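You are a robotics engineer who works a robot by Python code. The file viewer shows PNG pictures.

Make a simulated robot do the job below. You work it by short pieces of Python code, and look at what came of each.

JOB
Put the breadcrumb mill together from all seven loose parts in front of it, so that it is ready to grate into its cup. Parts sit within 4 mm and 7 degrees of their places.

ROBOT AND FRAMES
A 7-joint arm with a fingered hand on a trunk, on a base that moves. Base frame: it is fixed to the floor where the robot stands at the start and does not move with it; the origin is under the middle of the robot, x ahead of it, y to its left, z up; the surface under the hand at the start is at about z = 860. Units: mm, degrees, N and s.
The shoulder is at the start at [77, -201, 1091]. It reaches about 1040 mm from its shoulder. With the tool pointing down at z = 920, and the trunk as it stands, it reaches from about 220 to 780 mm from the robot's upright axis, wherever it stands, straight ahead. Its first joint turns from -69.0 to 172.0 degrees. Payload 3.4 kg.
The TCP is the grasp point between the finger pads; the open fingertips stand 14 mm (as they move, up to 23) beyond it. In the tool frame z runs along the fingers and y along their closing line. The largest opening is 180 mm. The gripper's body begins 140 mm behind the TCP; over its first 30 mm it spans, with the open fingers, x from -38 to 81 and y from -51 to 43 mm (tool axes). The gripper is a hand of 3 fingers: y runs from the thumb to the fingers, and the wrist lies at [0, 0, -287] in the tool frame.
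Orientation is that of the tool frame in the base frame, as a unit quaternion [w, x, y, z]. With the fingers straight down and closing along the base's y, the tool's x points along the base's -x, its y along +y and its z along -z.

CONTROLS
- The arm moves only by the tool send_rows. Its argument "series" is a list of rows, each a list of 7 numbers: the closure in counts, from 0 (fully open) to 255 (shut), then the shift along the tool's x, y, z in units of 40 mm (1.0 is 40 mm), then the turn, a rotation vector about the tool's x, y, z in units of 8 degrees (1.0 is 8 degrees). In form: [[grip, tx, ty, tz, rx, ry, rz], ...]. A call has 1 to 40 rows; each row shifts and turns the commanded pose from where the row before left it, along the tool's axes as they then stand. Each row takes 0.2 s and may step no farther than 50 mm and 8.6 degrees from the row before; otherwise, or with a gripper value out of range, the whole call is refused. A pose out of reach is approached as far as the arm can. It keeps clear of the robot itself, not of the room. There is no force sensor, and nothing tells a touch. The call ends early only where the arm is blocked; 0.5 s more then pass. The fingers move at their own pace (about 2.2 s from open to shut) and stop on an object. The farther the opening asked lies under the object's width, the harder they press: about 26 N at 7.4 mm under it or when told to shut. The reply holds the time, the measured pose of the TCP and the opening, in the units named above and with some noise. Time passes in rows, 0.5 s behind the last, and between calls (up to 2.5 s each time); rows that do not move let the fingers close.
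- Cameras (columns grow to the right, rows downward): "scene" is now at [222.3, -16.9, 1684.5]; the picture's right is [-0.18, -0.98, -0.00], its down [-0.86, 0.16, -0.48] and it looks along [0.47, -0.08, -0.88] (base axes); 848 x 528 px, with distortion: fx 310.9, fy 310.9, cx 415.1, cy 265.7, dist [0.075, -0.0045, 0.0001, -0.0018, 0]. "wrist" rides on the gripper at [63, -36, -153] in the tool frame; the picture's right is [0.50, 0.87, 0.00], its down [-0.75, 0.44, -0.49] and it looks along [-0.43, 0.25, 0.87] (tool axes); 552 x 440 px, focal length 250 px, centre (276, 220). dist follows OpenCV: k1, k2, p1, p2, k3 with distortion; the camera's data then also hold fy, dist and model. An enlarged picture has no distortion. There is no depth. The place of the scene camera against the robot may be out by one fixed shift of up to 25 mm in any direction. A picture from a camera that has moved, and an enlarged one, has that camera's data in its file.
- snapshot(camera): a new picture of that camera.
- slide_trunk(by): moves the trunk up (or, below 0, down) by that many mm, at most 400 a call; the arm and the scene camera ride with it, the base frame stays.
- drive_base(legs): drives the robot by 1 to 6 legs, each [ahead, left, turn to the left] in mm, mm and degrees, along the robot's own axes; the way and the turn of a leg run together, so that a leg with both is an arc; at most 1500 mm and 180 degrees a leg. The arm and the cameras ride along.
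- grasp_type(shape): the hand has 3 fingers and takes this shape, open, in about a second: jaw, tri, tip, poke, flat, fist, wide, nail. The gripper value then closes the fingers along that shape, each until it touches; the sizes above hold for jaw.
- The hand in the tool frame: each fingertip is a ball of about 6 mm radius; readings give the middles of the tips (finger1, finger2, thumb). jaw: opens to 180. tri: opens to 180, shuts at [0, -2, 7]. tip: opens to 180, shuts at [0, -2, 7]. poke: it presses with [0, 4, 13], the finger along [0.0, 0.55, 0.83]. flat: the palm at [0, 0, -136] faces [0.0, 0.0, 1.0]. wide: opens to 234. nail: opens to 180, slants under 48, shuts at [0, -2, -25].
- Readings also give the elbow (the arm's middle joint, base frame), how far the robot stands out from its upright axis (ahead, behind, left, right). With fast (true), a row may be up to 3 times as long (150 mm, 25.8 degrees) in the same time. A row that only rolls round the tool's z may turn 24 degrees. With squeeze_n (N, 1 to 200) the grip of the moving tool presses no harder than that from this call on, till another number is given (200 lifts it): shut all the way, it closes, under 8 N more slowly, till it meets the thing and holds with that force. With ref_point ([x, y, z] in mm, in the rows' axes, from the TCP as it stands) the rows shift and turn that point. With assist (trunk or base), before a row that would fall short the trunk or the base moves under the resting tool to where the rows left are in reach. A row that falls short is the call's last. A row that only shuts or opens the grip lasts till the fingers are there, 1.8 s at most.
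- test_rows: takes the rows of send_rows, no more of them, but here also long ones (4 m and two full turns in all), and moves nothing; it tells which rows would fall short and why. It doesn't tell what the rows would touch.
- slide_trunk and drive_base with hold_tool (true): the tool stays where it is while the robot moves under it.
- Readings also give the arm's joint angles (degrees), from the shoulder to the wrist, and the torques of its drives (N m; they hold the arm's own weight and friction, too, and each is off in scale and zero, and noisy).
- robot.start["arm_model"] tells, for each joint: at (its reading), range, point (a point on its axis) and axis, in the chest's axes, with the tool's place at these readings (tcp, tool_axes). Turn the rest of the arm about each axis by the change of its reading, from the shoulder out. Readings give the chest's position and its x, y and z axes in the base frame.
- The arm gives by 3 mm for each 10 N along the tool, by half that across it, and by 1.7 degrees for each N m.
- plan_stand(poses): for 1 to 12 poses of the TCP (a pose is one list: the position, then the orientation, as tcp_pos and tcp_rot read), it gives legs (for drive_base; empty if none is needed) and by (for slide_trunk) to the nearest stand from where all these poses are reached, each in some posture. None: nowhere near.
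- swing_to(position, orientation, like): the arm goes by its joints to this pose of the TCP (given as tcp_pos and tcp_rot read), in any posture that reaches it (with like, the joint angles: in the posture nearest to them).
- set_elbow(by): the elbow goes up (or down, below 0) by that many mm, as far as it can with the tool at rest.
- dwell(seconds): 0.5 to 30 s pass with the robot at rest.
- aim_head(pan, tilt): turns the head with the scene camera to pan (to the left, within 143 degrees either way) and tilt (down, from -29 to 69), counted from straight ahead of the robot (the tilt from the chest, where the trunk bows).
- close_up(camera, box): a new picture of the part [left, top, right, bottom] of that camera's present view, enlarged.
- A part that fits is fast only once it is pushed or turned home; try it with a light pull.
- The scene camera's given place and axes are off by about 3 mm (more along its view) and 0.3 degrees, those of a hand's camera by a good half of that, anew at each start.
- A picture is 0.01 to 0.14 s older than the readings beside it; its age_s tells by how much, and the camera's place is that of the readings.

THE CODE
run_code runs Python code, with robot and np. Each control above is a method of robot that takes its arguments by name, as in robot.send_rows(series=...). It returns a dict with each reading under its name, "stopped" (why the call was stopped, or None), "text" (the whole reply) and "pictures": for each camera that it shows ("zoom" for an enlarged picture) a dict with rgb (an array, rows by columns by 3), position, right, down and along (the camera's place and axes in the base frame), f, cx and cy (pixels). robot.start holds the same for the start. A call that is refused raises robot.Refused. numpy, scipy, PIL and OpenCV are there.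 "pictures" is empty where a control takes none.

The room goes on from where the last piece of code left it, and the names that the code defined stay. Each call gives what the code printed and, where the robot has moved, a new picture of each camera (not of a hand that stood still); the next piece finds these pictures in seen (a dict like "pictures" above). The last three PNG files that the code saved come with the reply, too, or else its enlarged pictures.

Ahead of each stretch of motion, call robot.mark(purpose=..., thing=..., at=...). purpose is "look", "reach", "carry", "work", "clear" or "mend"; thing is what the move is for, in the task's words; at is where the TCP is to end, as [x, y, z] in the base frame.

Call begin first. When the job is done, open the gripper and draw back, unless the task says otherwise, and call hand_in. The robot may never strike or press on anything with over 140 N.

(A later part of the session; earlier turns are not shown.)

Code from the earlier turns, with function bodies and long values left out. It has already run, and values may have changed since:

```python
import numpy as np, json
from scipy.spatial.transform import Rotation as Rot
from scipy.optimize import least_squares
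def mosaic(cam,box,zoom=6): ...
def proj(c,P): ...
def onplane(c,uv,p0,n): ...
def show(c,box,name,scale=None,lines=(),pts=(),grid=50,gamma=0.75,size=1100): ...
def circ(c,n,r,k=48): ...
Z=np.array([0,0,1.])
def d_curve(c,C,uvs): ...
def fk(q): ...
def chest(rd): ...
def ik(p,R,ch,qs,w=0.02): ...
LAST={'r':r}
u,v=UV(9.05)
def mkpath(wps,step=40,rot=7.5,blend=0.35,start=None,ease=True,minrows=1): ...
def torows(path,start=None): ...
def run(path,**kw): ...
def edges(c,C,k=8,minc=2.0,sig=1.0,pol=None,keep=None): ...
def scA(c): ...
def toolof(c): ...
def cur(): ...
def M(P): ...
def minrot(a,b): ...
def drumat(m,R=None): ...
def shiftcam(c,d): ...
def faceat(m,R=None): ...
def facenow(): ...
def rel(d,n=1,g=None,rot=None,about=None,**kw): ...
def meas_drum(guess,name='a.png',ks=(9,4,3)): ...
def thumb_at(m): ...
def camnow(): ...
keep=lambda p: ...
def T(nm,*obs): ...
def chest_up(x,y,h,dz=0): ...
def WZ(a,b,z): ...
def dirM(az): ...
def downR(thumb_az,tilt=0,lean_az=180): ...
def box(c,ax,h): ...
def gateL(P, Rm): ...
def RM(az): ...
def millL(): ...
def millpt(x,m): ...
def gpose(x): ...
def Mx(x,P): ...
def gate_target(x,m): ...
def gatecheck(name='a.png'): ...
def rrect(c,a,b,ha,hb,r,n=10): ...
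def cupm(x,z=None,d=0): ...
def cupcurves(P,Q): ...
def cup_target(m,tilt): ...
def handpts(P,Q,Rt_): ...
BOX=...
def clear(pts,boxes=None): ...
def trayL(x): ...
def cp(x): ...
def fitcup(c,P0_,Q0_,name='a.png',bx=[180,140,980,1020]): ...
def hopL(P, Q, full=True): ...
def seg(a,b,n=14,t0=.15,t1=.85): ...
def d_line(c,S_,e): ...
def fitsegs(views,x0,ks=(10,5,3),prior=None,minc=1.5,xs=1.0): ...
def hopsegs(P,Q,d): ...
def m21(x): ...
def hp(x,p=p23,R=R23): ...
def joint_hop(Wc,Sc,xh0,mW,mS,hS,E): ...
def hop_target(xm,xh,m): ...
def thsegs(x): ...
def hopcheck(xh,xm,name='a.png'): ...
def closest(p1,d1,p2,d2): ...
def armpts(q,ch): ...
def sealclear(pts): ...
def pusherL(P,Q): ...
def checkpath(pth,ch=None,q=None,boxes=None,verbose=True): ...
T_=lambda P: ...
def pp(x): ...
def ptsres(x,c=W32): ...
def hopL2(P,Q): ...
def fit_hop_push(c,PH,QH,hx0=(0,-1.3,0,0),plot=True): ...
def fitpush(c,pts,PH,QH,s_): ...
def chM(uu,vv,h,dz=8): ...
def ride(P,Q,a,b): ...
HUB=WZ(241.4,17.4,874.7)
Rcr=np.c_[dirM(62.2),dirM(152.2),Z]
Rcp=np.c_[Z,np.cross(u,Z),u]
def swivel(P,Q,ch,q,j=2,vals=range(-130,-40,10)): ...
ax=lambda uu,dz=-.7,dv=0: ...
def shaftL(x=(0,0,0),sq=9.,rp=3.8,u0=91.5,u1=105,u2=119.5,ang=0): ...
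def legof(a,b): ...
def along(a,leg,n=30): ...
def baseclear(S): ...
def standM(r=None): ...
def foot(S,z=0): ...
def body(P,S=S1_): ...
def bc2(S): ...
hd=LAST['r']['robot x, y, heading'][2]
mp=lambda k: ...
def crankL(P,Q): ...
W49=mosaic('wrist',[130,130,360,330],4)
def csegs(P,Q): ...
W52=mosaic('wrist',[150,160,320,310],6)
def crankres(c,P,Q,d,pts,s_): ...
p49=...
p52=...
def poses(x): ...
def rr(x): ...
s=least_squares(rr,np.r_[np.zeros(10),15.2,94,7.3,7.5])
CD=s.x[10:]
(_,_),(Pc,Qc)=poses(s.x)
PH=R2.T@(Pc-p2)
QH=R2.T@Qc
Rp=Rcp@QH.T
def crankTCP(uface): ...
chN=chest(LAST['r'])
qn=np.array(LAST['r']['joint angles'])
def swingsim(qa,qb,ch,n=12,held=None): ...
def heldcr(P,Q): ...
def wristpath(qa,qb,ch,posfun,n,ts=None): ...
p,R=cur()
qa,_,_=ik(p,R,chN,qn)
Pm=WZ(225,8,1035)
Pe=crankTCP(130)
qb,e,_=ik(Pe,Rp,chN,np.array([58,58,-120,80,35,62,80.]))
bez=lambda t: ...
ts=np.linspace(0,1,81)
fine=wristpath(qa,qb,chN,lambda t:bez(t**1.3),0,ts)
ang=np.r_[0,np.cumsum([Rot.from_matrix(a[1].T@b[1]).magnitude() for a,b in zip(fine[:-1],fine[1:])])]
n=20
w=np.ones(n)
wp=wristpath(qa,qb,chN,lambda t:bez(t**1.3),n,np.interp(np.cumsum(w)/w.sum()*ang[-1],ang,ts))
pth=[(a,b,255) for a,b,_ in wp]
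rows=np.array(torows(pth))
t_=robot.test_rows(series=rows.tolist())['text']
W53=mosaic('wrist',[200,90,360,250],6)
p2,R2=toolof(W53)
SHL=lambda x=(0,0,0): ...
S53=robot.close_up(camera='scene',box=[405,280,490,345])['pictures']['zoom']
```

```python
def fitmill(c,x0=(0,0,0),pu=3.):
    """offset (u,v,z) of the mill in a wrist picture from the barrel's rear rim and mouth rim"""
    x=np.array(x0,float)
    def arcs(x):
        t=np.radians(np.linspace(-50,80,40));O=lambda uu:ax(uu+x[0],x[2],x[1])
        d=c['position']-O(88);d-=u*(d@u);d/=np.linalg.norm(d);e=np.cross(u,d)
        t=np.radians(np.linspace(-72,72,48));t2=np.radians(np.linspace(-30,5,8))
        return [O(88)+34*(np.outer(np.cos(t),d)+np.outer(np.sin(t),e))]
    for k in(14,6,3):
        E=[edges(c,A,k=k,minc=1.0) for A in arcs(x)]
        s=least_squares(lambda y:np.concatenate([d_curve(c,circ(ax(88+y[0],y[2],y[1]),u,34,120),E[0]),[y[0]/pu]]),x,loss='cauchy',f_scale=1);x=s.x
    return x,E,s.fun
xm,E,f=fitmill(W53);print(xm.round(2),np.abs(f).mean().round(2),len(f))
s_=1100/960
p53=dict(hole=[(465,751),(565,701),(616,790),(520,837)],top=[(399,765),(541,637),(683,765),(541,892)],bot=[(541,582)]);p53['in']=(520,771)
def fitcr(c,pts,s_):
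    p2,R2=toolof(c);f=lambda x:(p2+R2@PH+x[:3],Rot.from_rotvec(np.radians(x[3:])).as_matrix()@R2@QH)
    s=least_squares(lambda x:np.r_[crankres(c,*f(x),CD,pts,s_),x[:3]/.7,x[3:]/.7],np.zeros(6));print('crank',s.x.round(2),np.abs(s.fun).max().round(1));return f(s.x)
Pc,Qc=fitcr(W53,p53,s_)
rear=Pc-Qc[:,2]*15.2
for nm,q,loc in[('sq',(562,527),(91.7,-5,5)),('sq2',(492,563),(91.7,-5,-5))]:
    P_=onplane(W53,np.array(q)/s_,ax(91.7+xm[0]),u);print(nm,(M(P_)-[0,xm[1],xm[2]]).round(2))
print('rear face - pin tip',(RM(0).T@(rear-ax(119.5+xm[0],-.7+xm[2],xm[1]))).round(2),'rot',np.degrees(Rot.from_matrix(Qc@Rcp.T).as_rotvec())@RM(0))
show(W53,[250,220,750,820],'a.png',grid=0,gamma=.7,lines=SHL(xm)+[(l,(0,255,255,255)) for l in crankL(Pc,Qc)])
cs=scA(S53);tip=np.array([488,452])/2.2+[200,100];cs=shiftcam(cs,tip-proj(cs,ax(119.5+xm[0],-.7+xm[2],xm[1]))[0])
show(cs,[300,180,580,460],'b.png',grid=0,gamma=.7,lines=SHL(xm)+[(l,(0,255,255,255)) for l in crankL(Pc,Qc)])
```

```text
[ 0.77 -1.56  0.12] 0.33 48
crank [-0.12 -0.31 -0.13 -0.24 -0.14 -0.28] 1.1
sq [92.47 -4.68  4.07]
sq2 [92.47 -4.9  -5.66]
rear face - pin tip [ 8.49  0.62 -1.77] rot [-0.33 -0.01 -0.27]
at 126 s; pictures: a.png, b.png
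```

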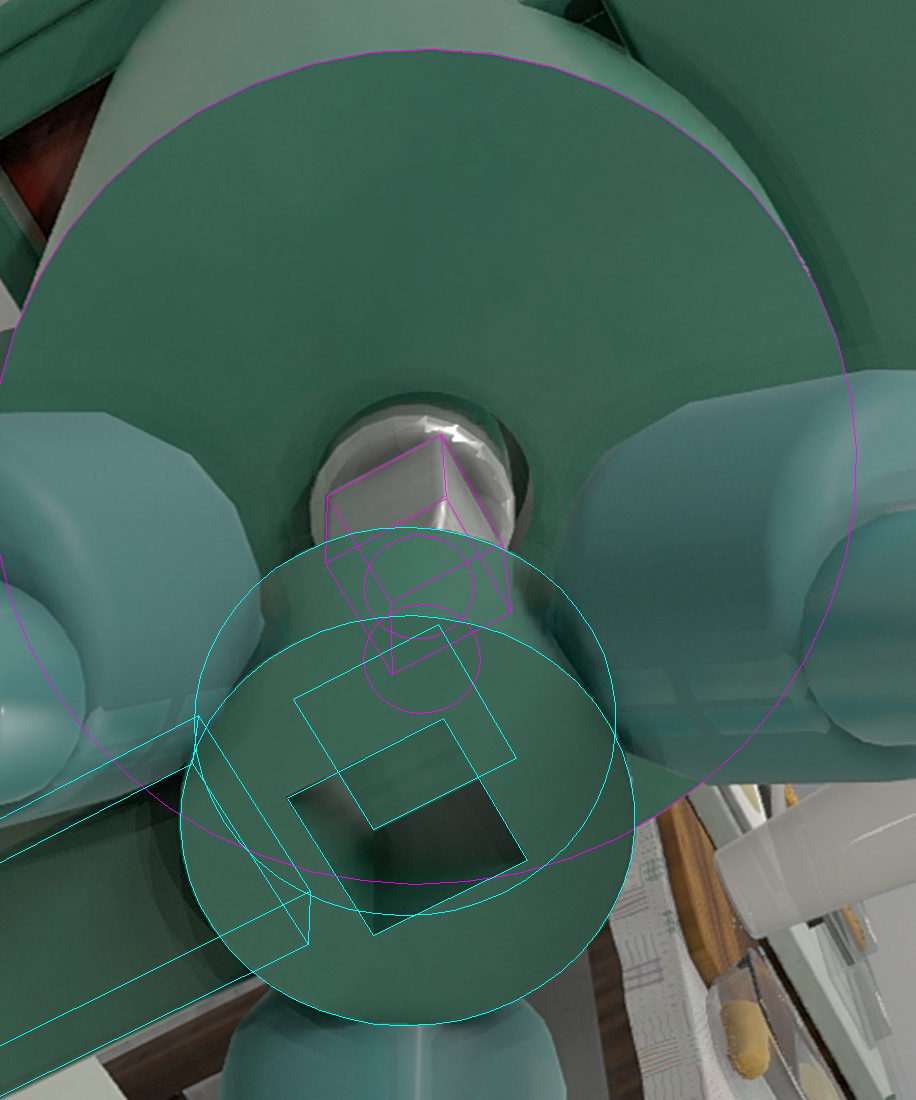

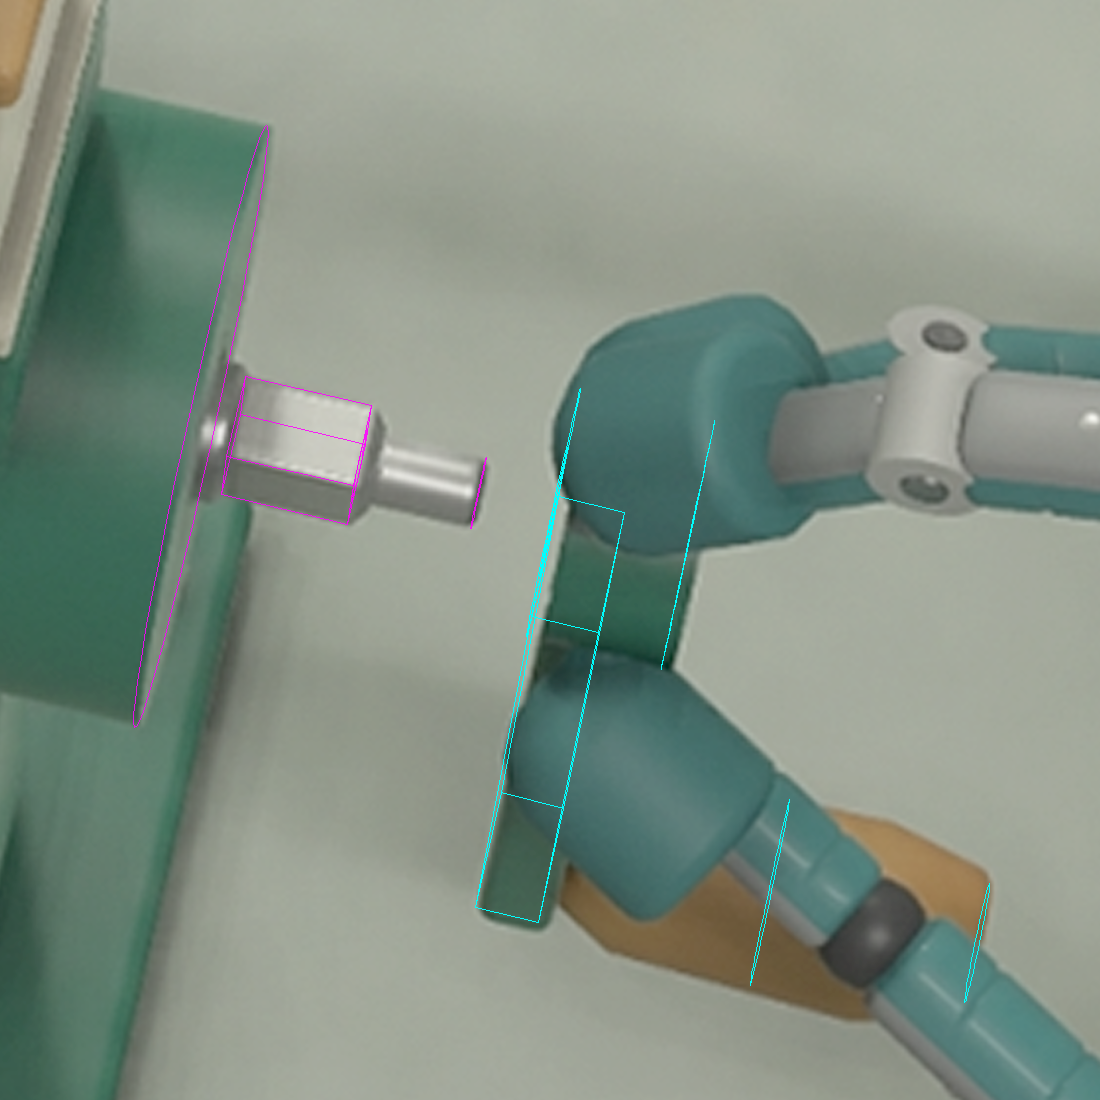

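```python
p2,R2=toolof(W53);PH=R2.T@(Pc-p2);QH=R2.T@Qc
p,R=cur()
robot.mark(purpose='work',thing='crank',at=[float(a) for a in p-u*37.5])
pth=[(p-u*du+(-v*.3+Z*1.6)*f,R,255) for du,f in[(3,.7),(7,1),(11,1),(15,1),(18.6,1)]]
r=run(pth)
def lookcr(pu=0):
    W=mosaic('wrist',[222,120,337,230],6);S_=robot.close_up(camera='scene',box=[405,280,490,345])['pictures']['zoom'];S_['head']=hd
    p2,R2=toolof(W);Pc,Qc=p2+R2@PH,R2@QH
    xm_,E,f=fitmill(W,xm);print('mill',xm_.round(2),np.abs(f).mean().round(2),len(f))
    rear=Pc-Qc[:,2]*15.2
    print('rear face - pin tip',(RM(0).T@(rear-ax(119.5+xm_[0],-.7+xm_[2],xm_[1]))).round(2),'rot',(np.degrees(Rot.from_matrix(Qc@Rcp.T).as_rotvec())@RM(0)).round(2))
    show(W,[0,0,690,660],'a.png',grid=0,gamma=.6)
    show(W,[0,0,690,660],'b.png',grid=0,gamma=.6,lines=SHL(xm_)+[(l,(0,255,255,255)) for l in crankL(Pc,Qc)])
    cs=scA(S_);cs=shiftcam(cs,np.array([268,127])/3.9286+[300,180]-proj(cs,ax(88+xm_[0],xm_[2]+34*.5,xm_[1]+34*.866))[0])
    show(cs,[300,180,580,460],'c.png',grid=0,gamma=.7,lines=SHL(xm_)+[(l,(0,255,255,255)) for l in crankL(Pc,Qc)])
    return W,S_,xm_
W54,S54,xm54=lookcr()
```

```text
5 rows; err pos(u,v,z) [-0.13  1.95 -0.3 ] rot(u,v,z) [ 0.03 -0.13 -0.09]
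t 126.9 tcp [648.5, 126.5, 1008.9] [0.692, 0.237, -0.668, -0.137] w 22.5 
 tips [[14.7, 9.2, 6.4], [-15.2, 9.2, 7.5], [-0.6, -15.5, 6.6]] 
 q [59.4, 56.4, -122.1, 83.8, 37.4, 60.9, 75.6] tau [22.24, 4.04, 6.88, 1.8, 0.07, 0.77, -0.17] 
 elbow [1098.0, 8.3, 1298.0] base [740.9, -402.5, 116.4] chest [747.6, -401.5, 1434.3] [-541.0, 2.0]
mill [ 0.68 -0.05  0.03] 0.34 41
rear face - pin tip [-10.15   0.79  -0.42] rot [-0.3  -0.14 -0.36]
at 127 s; pictures: scene, wrist, a.png, b.png, c.png
```

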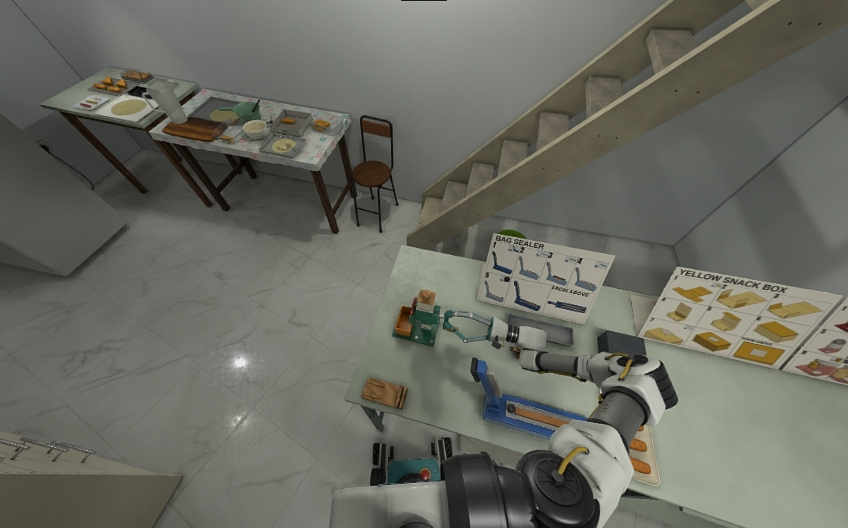

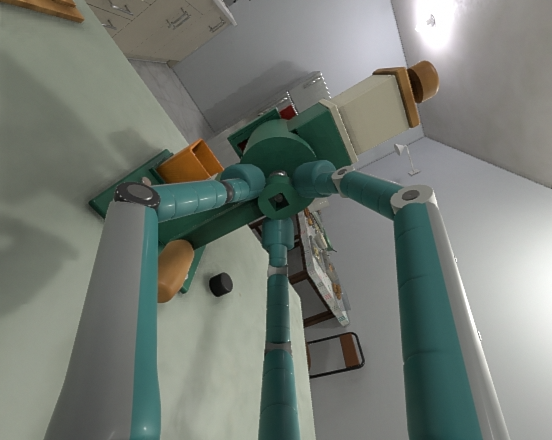

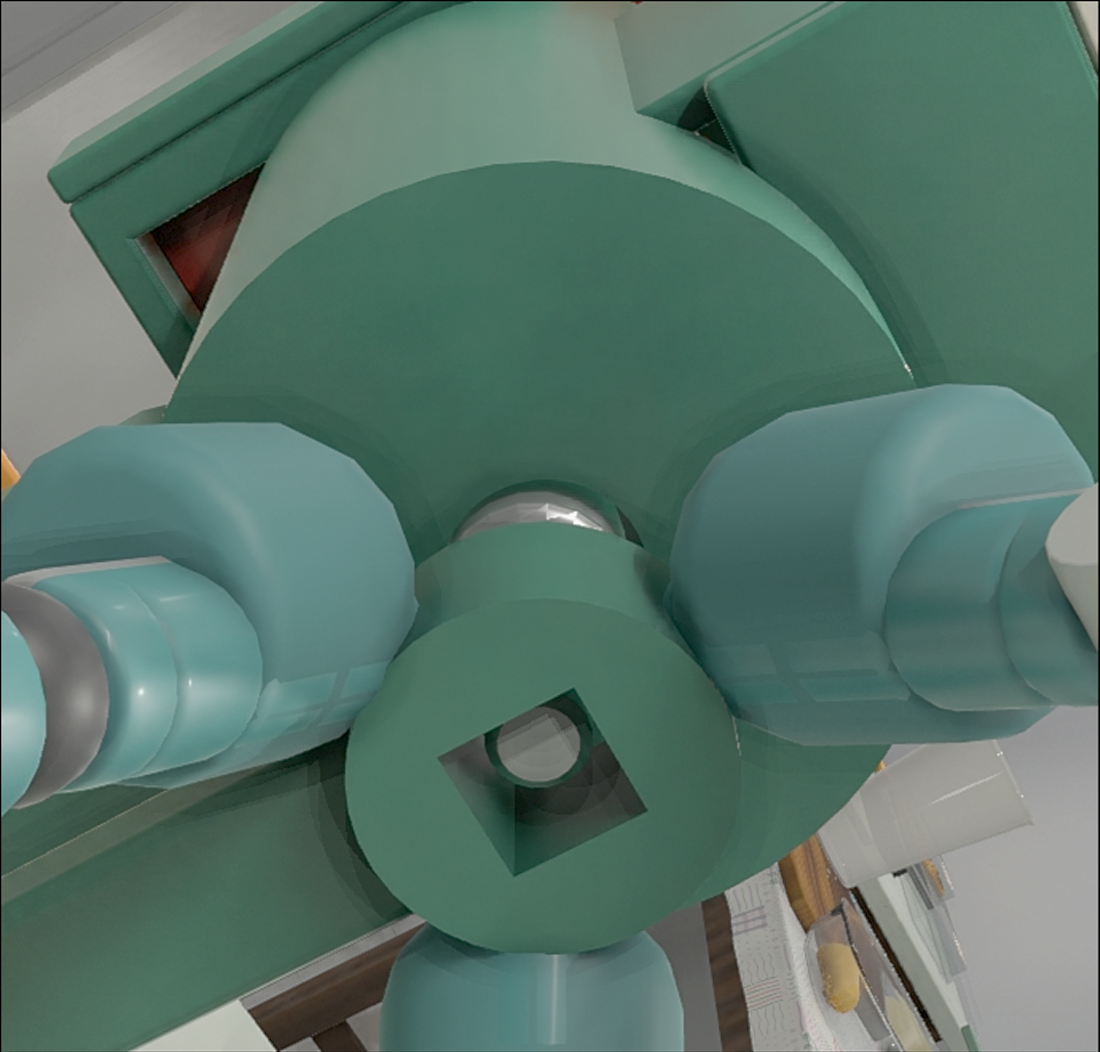

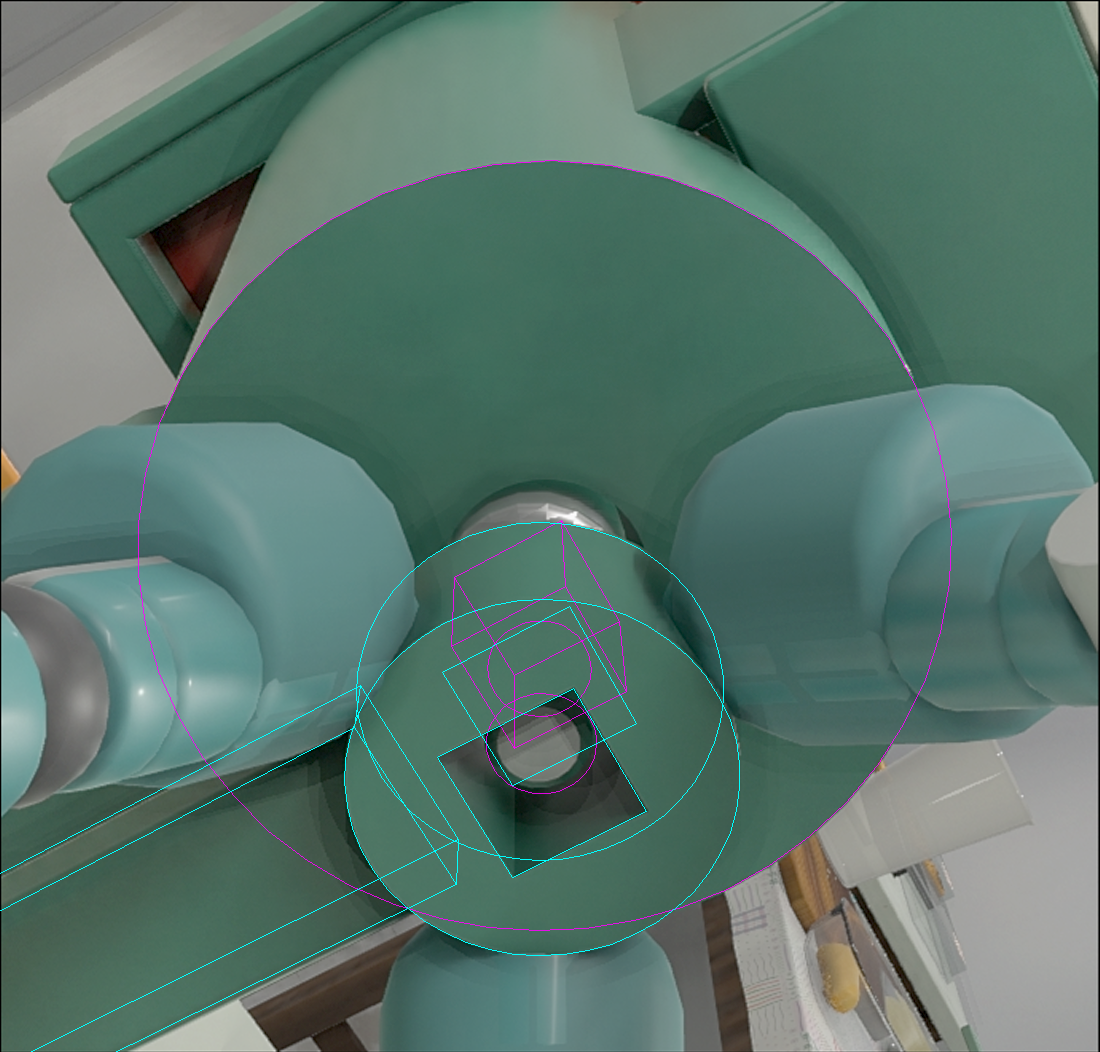

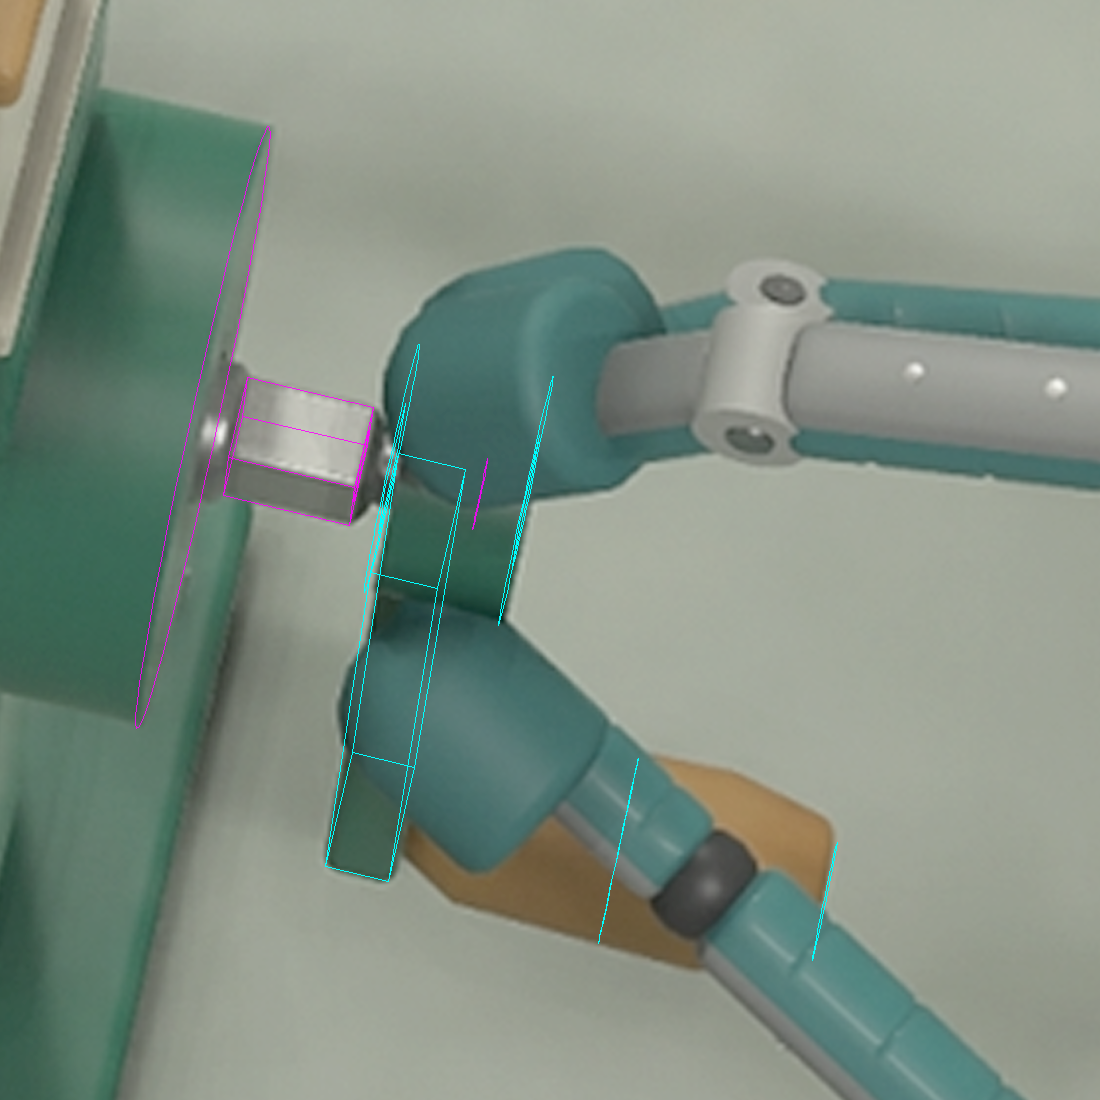

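```python
p,R=cur()
pth=[(p-u*du+(-v*.5+Z*.3),R,255) for du in(1.5,4,6.2,8)]
r=run(pth)
W55,S55,xm55=lookcr()
```

```text
4 rows; err pos(u,v,z) [-0.68 -0.96  0.64] rot(u,v,z) [ 0.03 -0.04  0.08]
t 128.1 tcp [639.4, 123.5, 1008.0] [0.692, 0.236, -0.669, -0.137] w 22.5 
 tips [[14.7, 9.2, 6.4], [-15.2, 9.2, 7.5], [-0.6, -15.5, 6.6]] 
 q [59.3, 56.0, -121.5, 84.4, 37.7, 59.8, 75.3] tau [23.23, 4.45, 6.0, 1.69, -0.18, 0.85, -0.06] 
 elbow [1096.0, 12.0, 1297.6] base [740.9, -402.5, 116.4] chest [747.6, -401.6, 1434.3] [-541.0, 2.0]
mill [ 0.42 -0.96  0.51] 0.22 40
rear face - pin tip [-18.57   0.21   0.03] rot [-0.27 -0.17 -0.27]
at 128 s; pictures: scene, wrist, a.png, b.png, c.png
```

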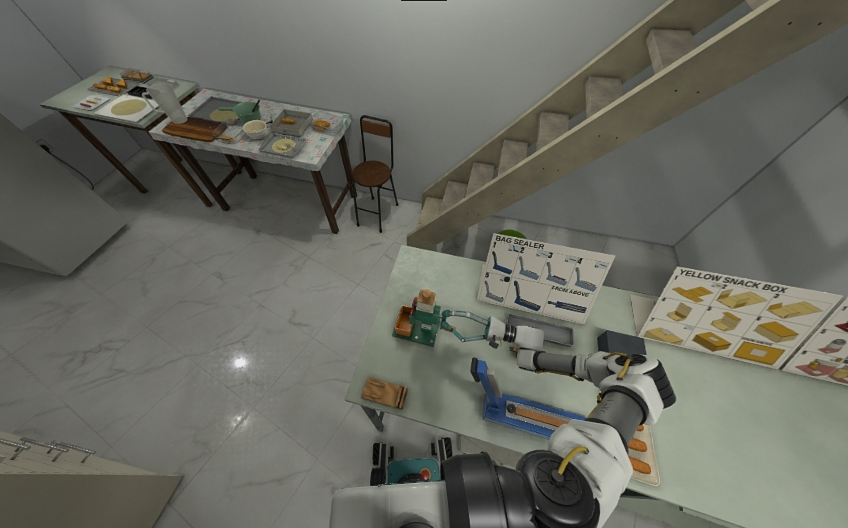

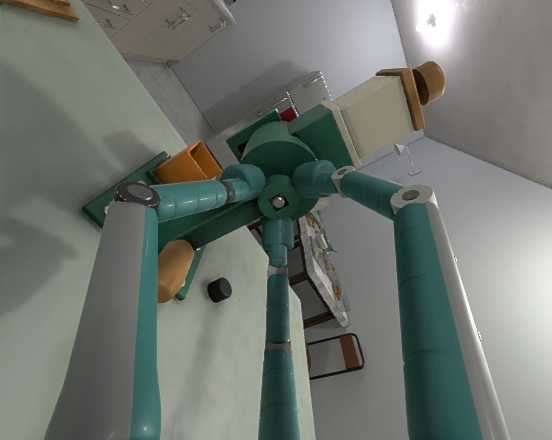

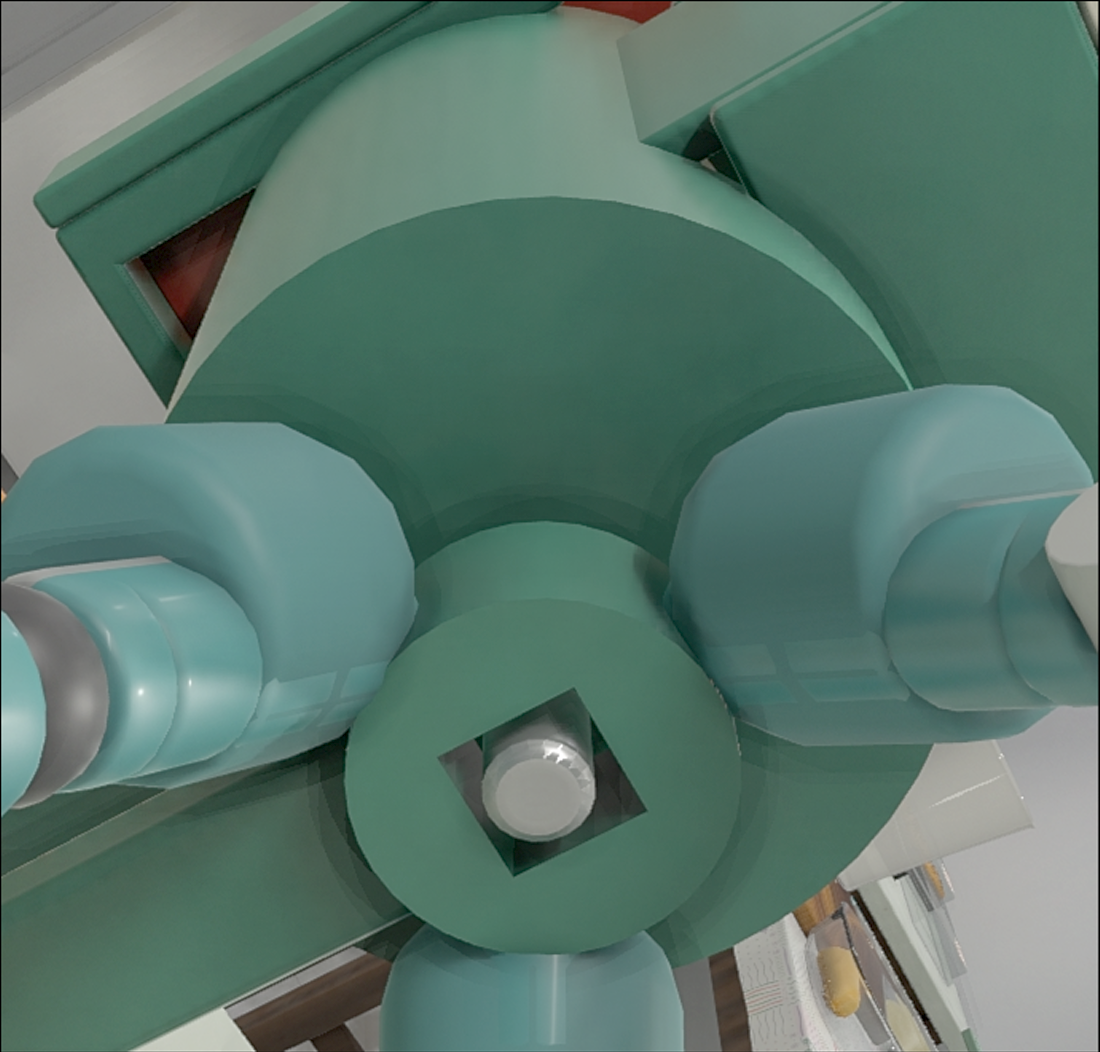

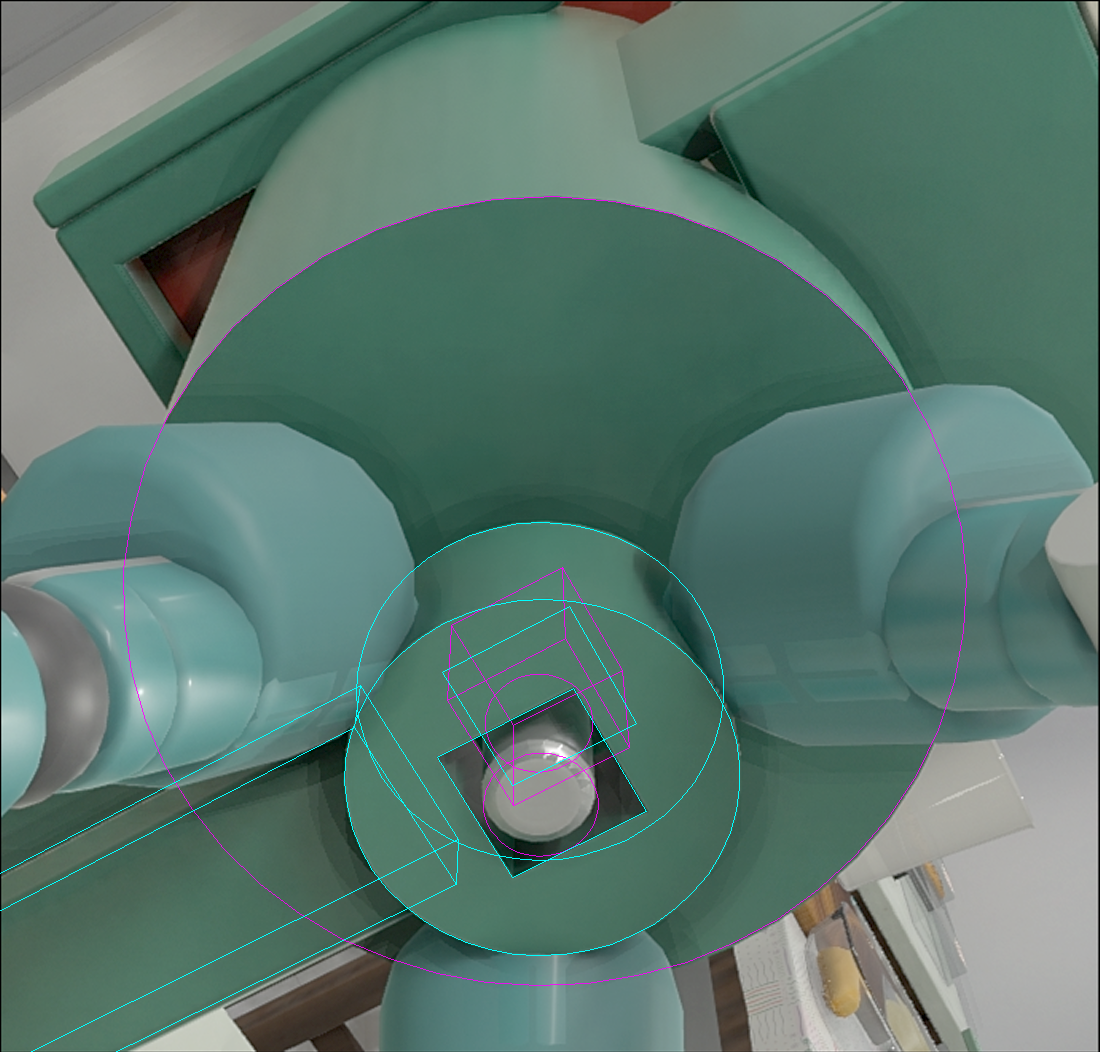

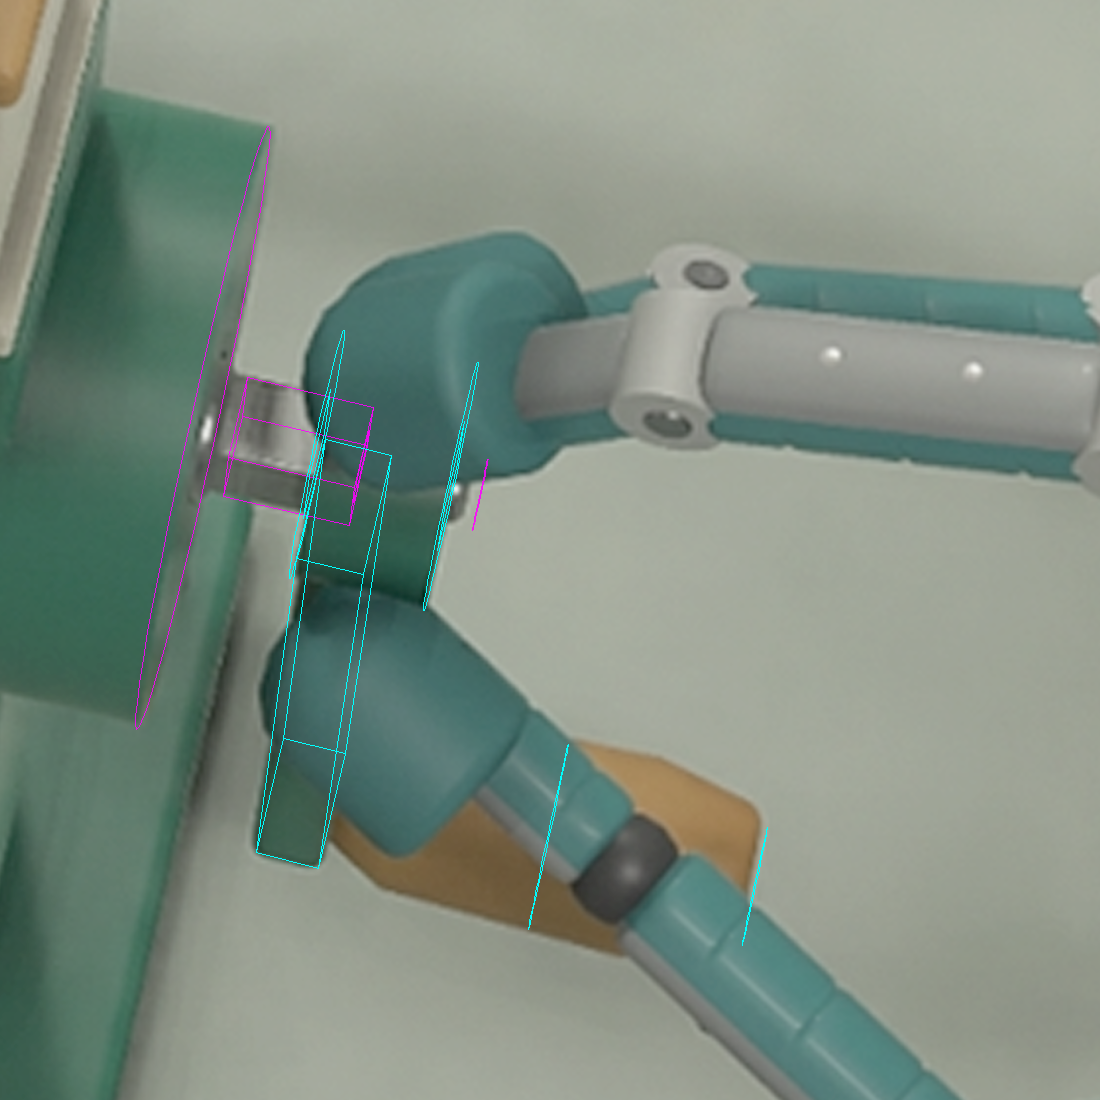

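```python
p,R=cur()
pth=[(p-u*du,R,255) for du in(3,6.5,9.5,11.3,12.2)]
r=run(pth)
W56,S56,xm56=lookcr()
```

```text
5 rows; err pos(u,v,z) [ 0.77  1.37 -1.23] rot(u,v,z) [-0.06  0.05 -0.04]
t 129.2 tcp [627.8, 123.7, 1007.4] [0.692, 0.236, -0.668, -0.138] w 22.5 
 tips [[14.7, 9.2, 6.4], [-15.2, 9.2, 7.5], [-0.6, -15.5, 6.6]] 
 q [59.0, 55.0, -121.0, 84.3, 38.1, 58.9, 75.1] tau [24.3, 4.71, 7.79, 1.22, 0.02, 0.47, -0.15] 
 elbow [1091.0, 12.9, 1293.4] base [740.9, -402.5, 116.4] chest [747.5, -401.8, 1434.3] [-541.0, 2.0]
mill [-0.09 -0.24  0.4 ] 0.2 37
rear face - pin tip [-29.49   0.87  -1.08] rot [-0.33 -0.12 -0.31]
at 129 s; pictures: scene, wrist, a.png, b.png, c.png
```

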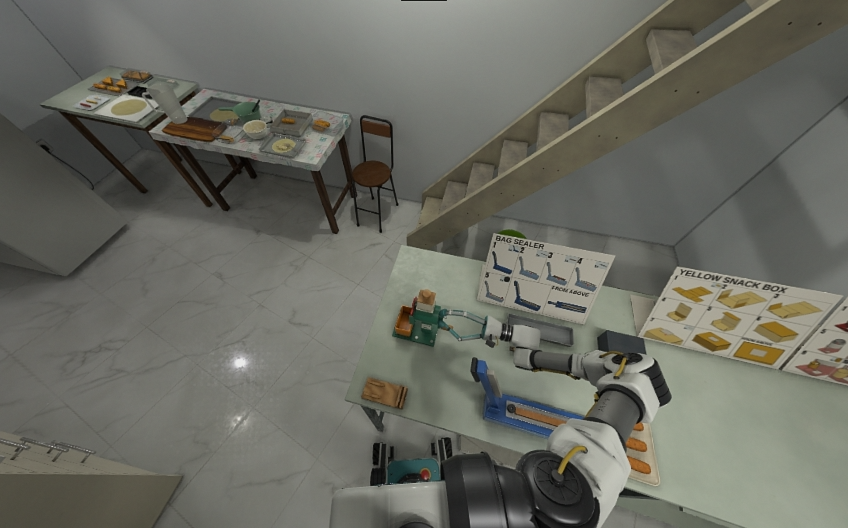

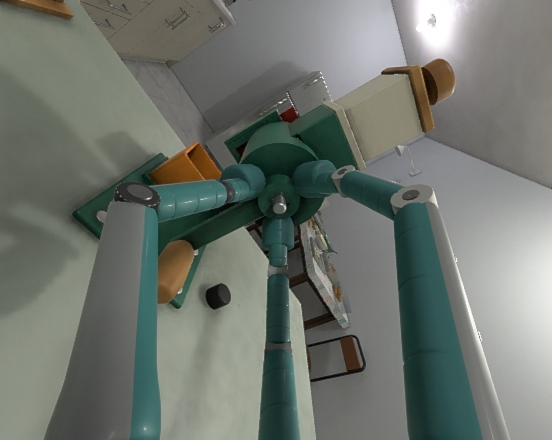

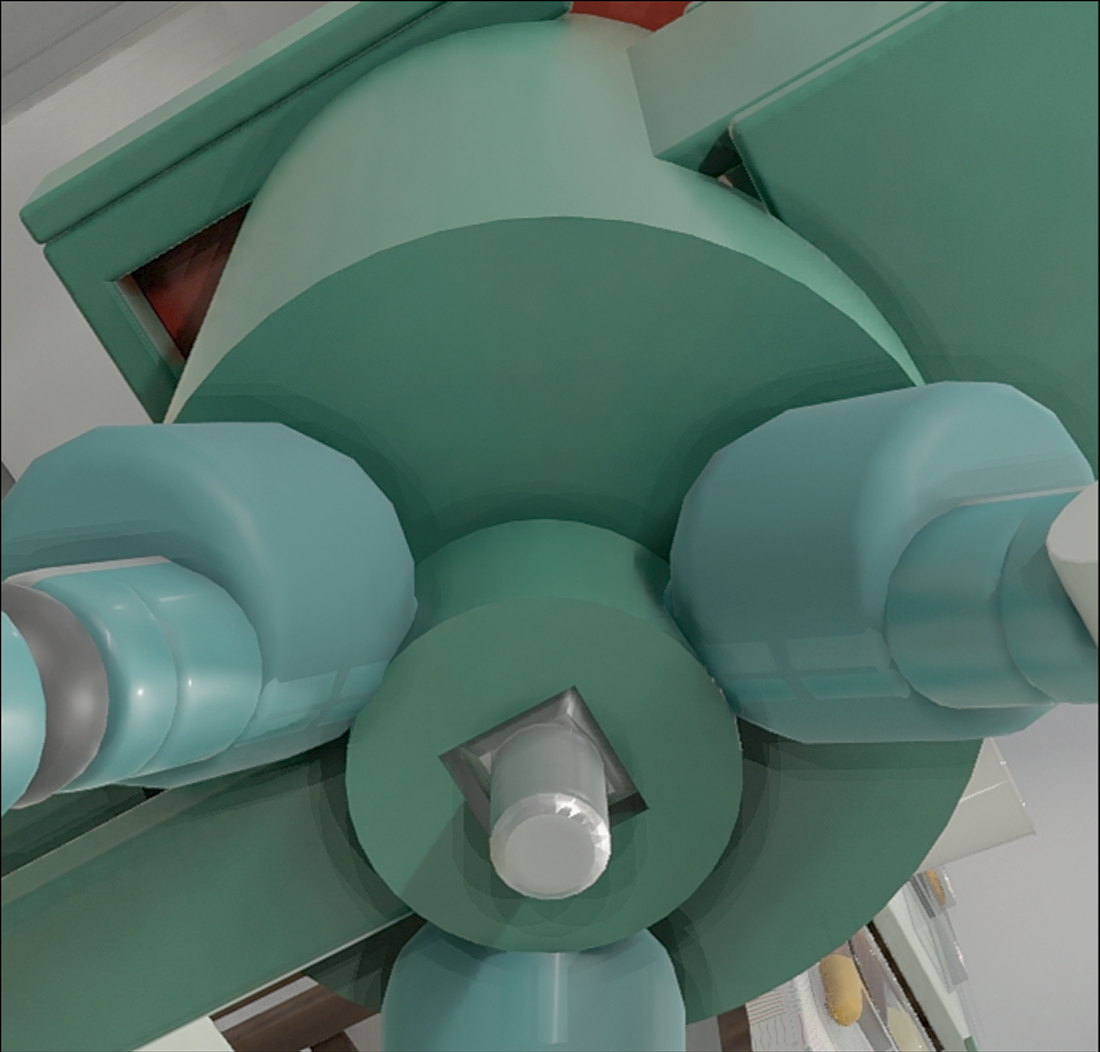

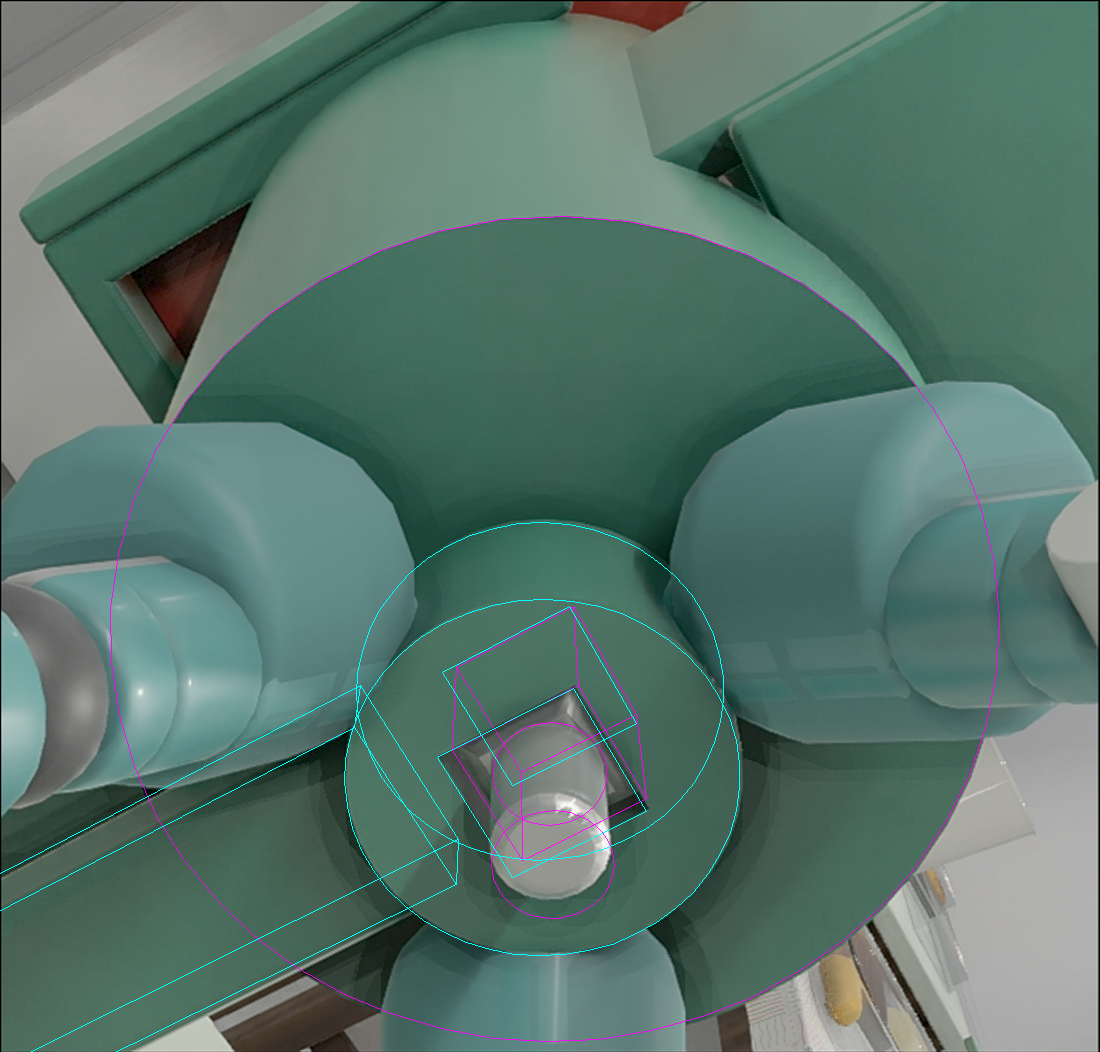

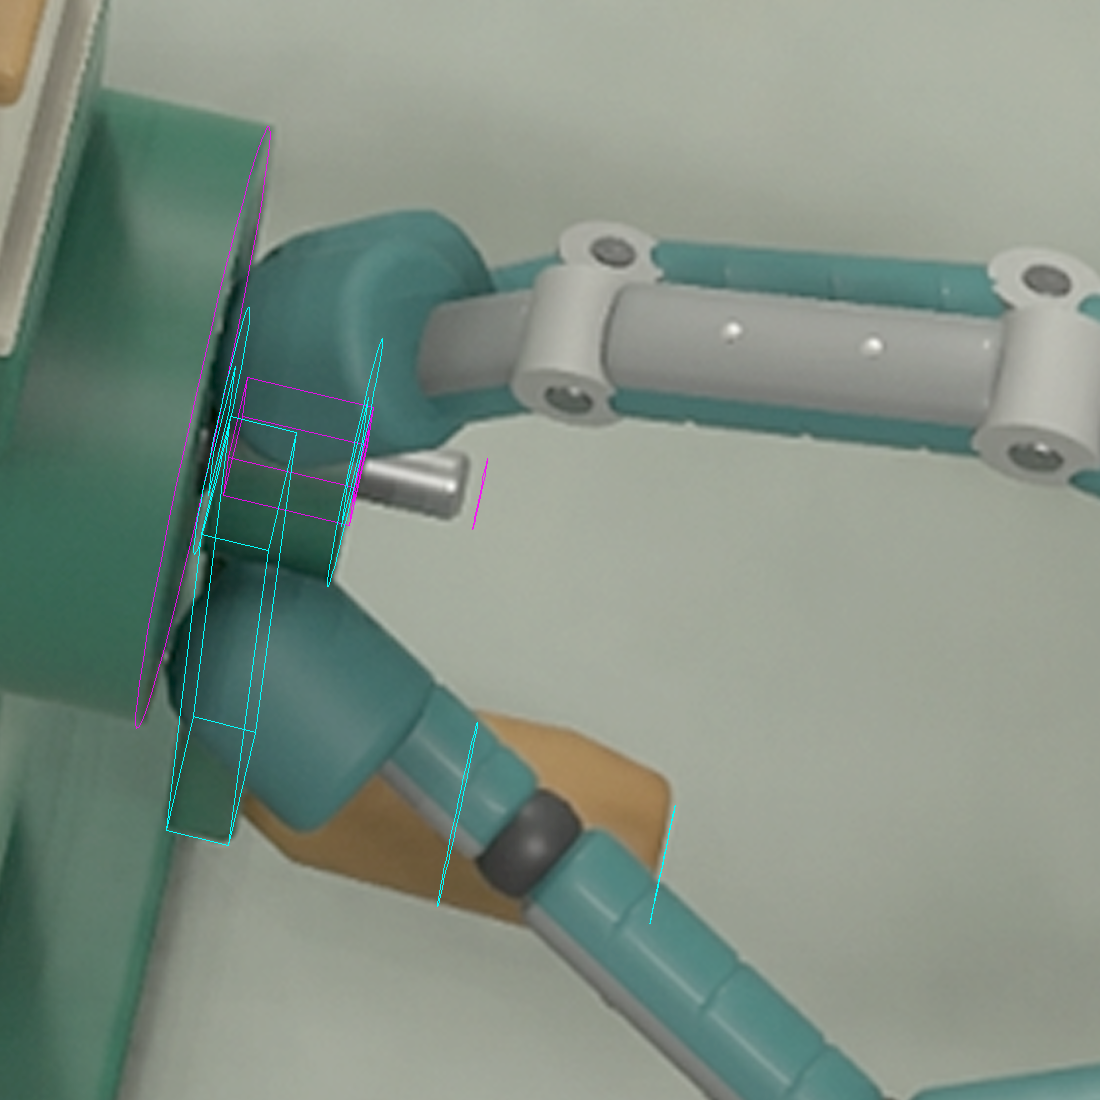

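```python
BOX['hub']=((89,106),(-14,14),(995,1024));BOX['carm']=((89,98),(-8,8),(912,1000));BOX['chandle']=((97,150),(-12,12),(911,937));BOX['plate']=((-75,90),(-60,60),(859,870))
CAP=WZ(41,103.2,878.8)
p,R=cur();qn=np.array(LAST['r']['joint angles']);chN=chest(LAST['r'])
# the cap as seen just now
Wc_=robot.close_up(camera='wrist',box=[195,277,241,314])['pictures']['zoom']
show(Wc_,[0,0,552,440],'a.png',grid=50,gamma=.5,lines=[circ(CAP+xm56@RM(0).T,Z,11.5),circ(WZ(41,103.2,859.5)+xm56@RM(0).T,Z,11.5)])
for th in(240,):
    Rk=downR(th)
    def sl(a,b,t):return a@Rot.from_rotvec(Rot.from_matrix(a.T@b).as_rotvec()*t).as_matrix()
    pth=mkpath([(p+u*48,R,195),(WZ(150,105,985),sl(R,Rk,.5),195),(CAP+Z*75+u*15+v*5,sl(R,Rk,.95),195),(CAP+Z*42,Rk,195)],step=40,rot=7.8,blend=[.45,.5,.45],start=(p,R))
    q3_=checkpath(pth,chN,qn)
    checkpath([(CAP+Z*20,Rk,195),(CAP,Rk,195)],chN,q3_)
```

```text
[ 127.   -1. 1007.] [  59.   56. -122.   82.   37.   62.   76.] 0.0 (0.1, 'pin') 53.6 (104, 79) (105, 18)
[ 148.   12. 1005.] [  61.   59. -123.   85.   37.   56.   80.] 0.0 (16.5, 'pin') 72.9 (112, 79) (119, 18)
[ 151.   27. 1002.] [  65.   62. -124.   90.   37.   47.   84.] 0.0 (16.7, 'pin') 93.9 (122, 79) (123, 18)
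[152.  43. 998.] [  69.   64. -125.   94.   37.   37.   89.] 0.0 (22.8, 'pin') 113.8 (134, 79) (126, 18)
[151.  58. 995.] [  73.   64. -126.   97.   37.   28.   94.] 0.0 (35.0, 'hub') 136.1 (148, 79) (128, 18)
[149.  72. 991.] [  79.   63. -129.   99.   36.   19.  100.] 0.0 (41.8, 'barrel') 158.9 (164, 79) (129, 18)
[145.  83. 988.] [  85.   61. -134.  101.   37.   11.  107.] 0.0 (46.6, 'barrel') 164.2 (169, 78) (129, 18)
[138.  93. 984.] [  92.   57. -140.  103.   40.    4.  113.] 0.0 (50.6, 'barrel') 158.1 (169, 78) (128, 18)
[129. 100. 979.] [  99.   50. -146.  103.   45.   -2.  118.] 0.0 (56.2, 'barrel') 153.2 (170, 78) (128, 18)
[118. 105. 975.] [ 102.   44. -147.  104.   63.   -9.  111.] 0.0 (50.8, 'hopper') 148.7 (175, 78) (126, 18)
[104. 107. 970.] [ 104.   37. -147.  102.   75.  -16.  109.] 0.0 (28.3, 'hopper') 119.6 (182, 78) (132, 18)
[ 89. 107. 964.] [ 103.   31. -144.   99.   87.  -24.  106.] 0.0 (26.2, 'hopper') 79.2 (196, 78) (145, 14)
[ 73. 107. 958.] [ 101.   25. -140.   93.   97.  -33.  103.] 0.0 (26.4, 'hopper') 45.4 (220, 78) (159, 13)
[ 57. 107. 948.] [  98.   19. -137.   84.  104.  -43.  102.] 0.0 (25.2, 'hopper') 25.3 (250, 78) (167, 3)
[ 46. 105. 931.] [  95.   15. -135.   77.  107.  -48.  101.] 0.0 (28.9, 'hopper') 13.2 (270, 78) (146, 4)
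[ 41. 103. 921.] [  93.   13. -134.   74.  108.  -50.  101.] 0.0 (29.6, 'hopper') 5.1 (278, 78) (135, 4)
[ 41. 103. 899.] [  90.   12. -135.   71.  108.  -49.  100.] 0.0 (23.8, 'knob') -13.3 (281, 78) (122, 4)
[ 41. 103. 879.] [  88.   11. -135.   68.  108.  -48.   99.] 0.0 (19.0, 'knob') -25.2 (284, 78) (110, 5)
at 129 s; pictures: a.png
```

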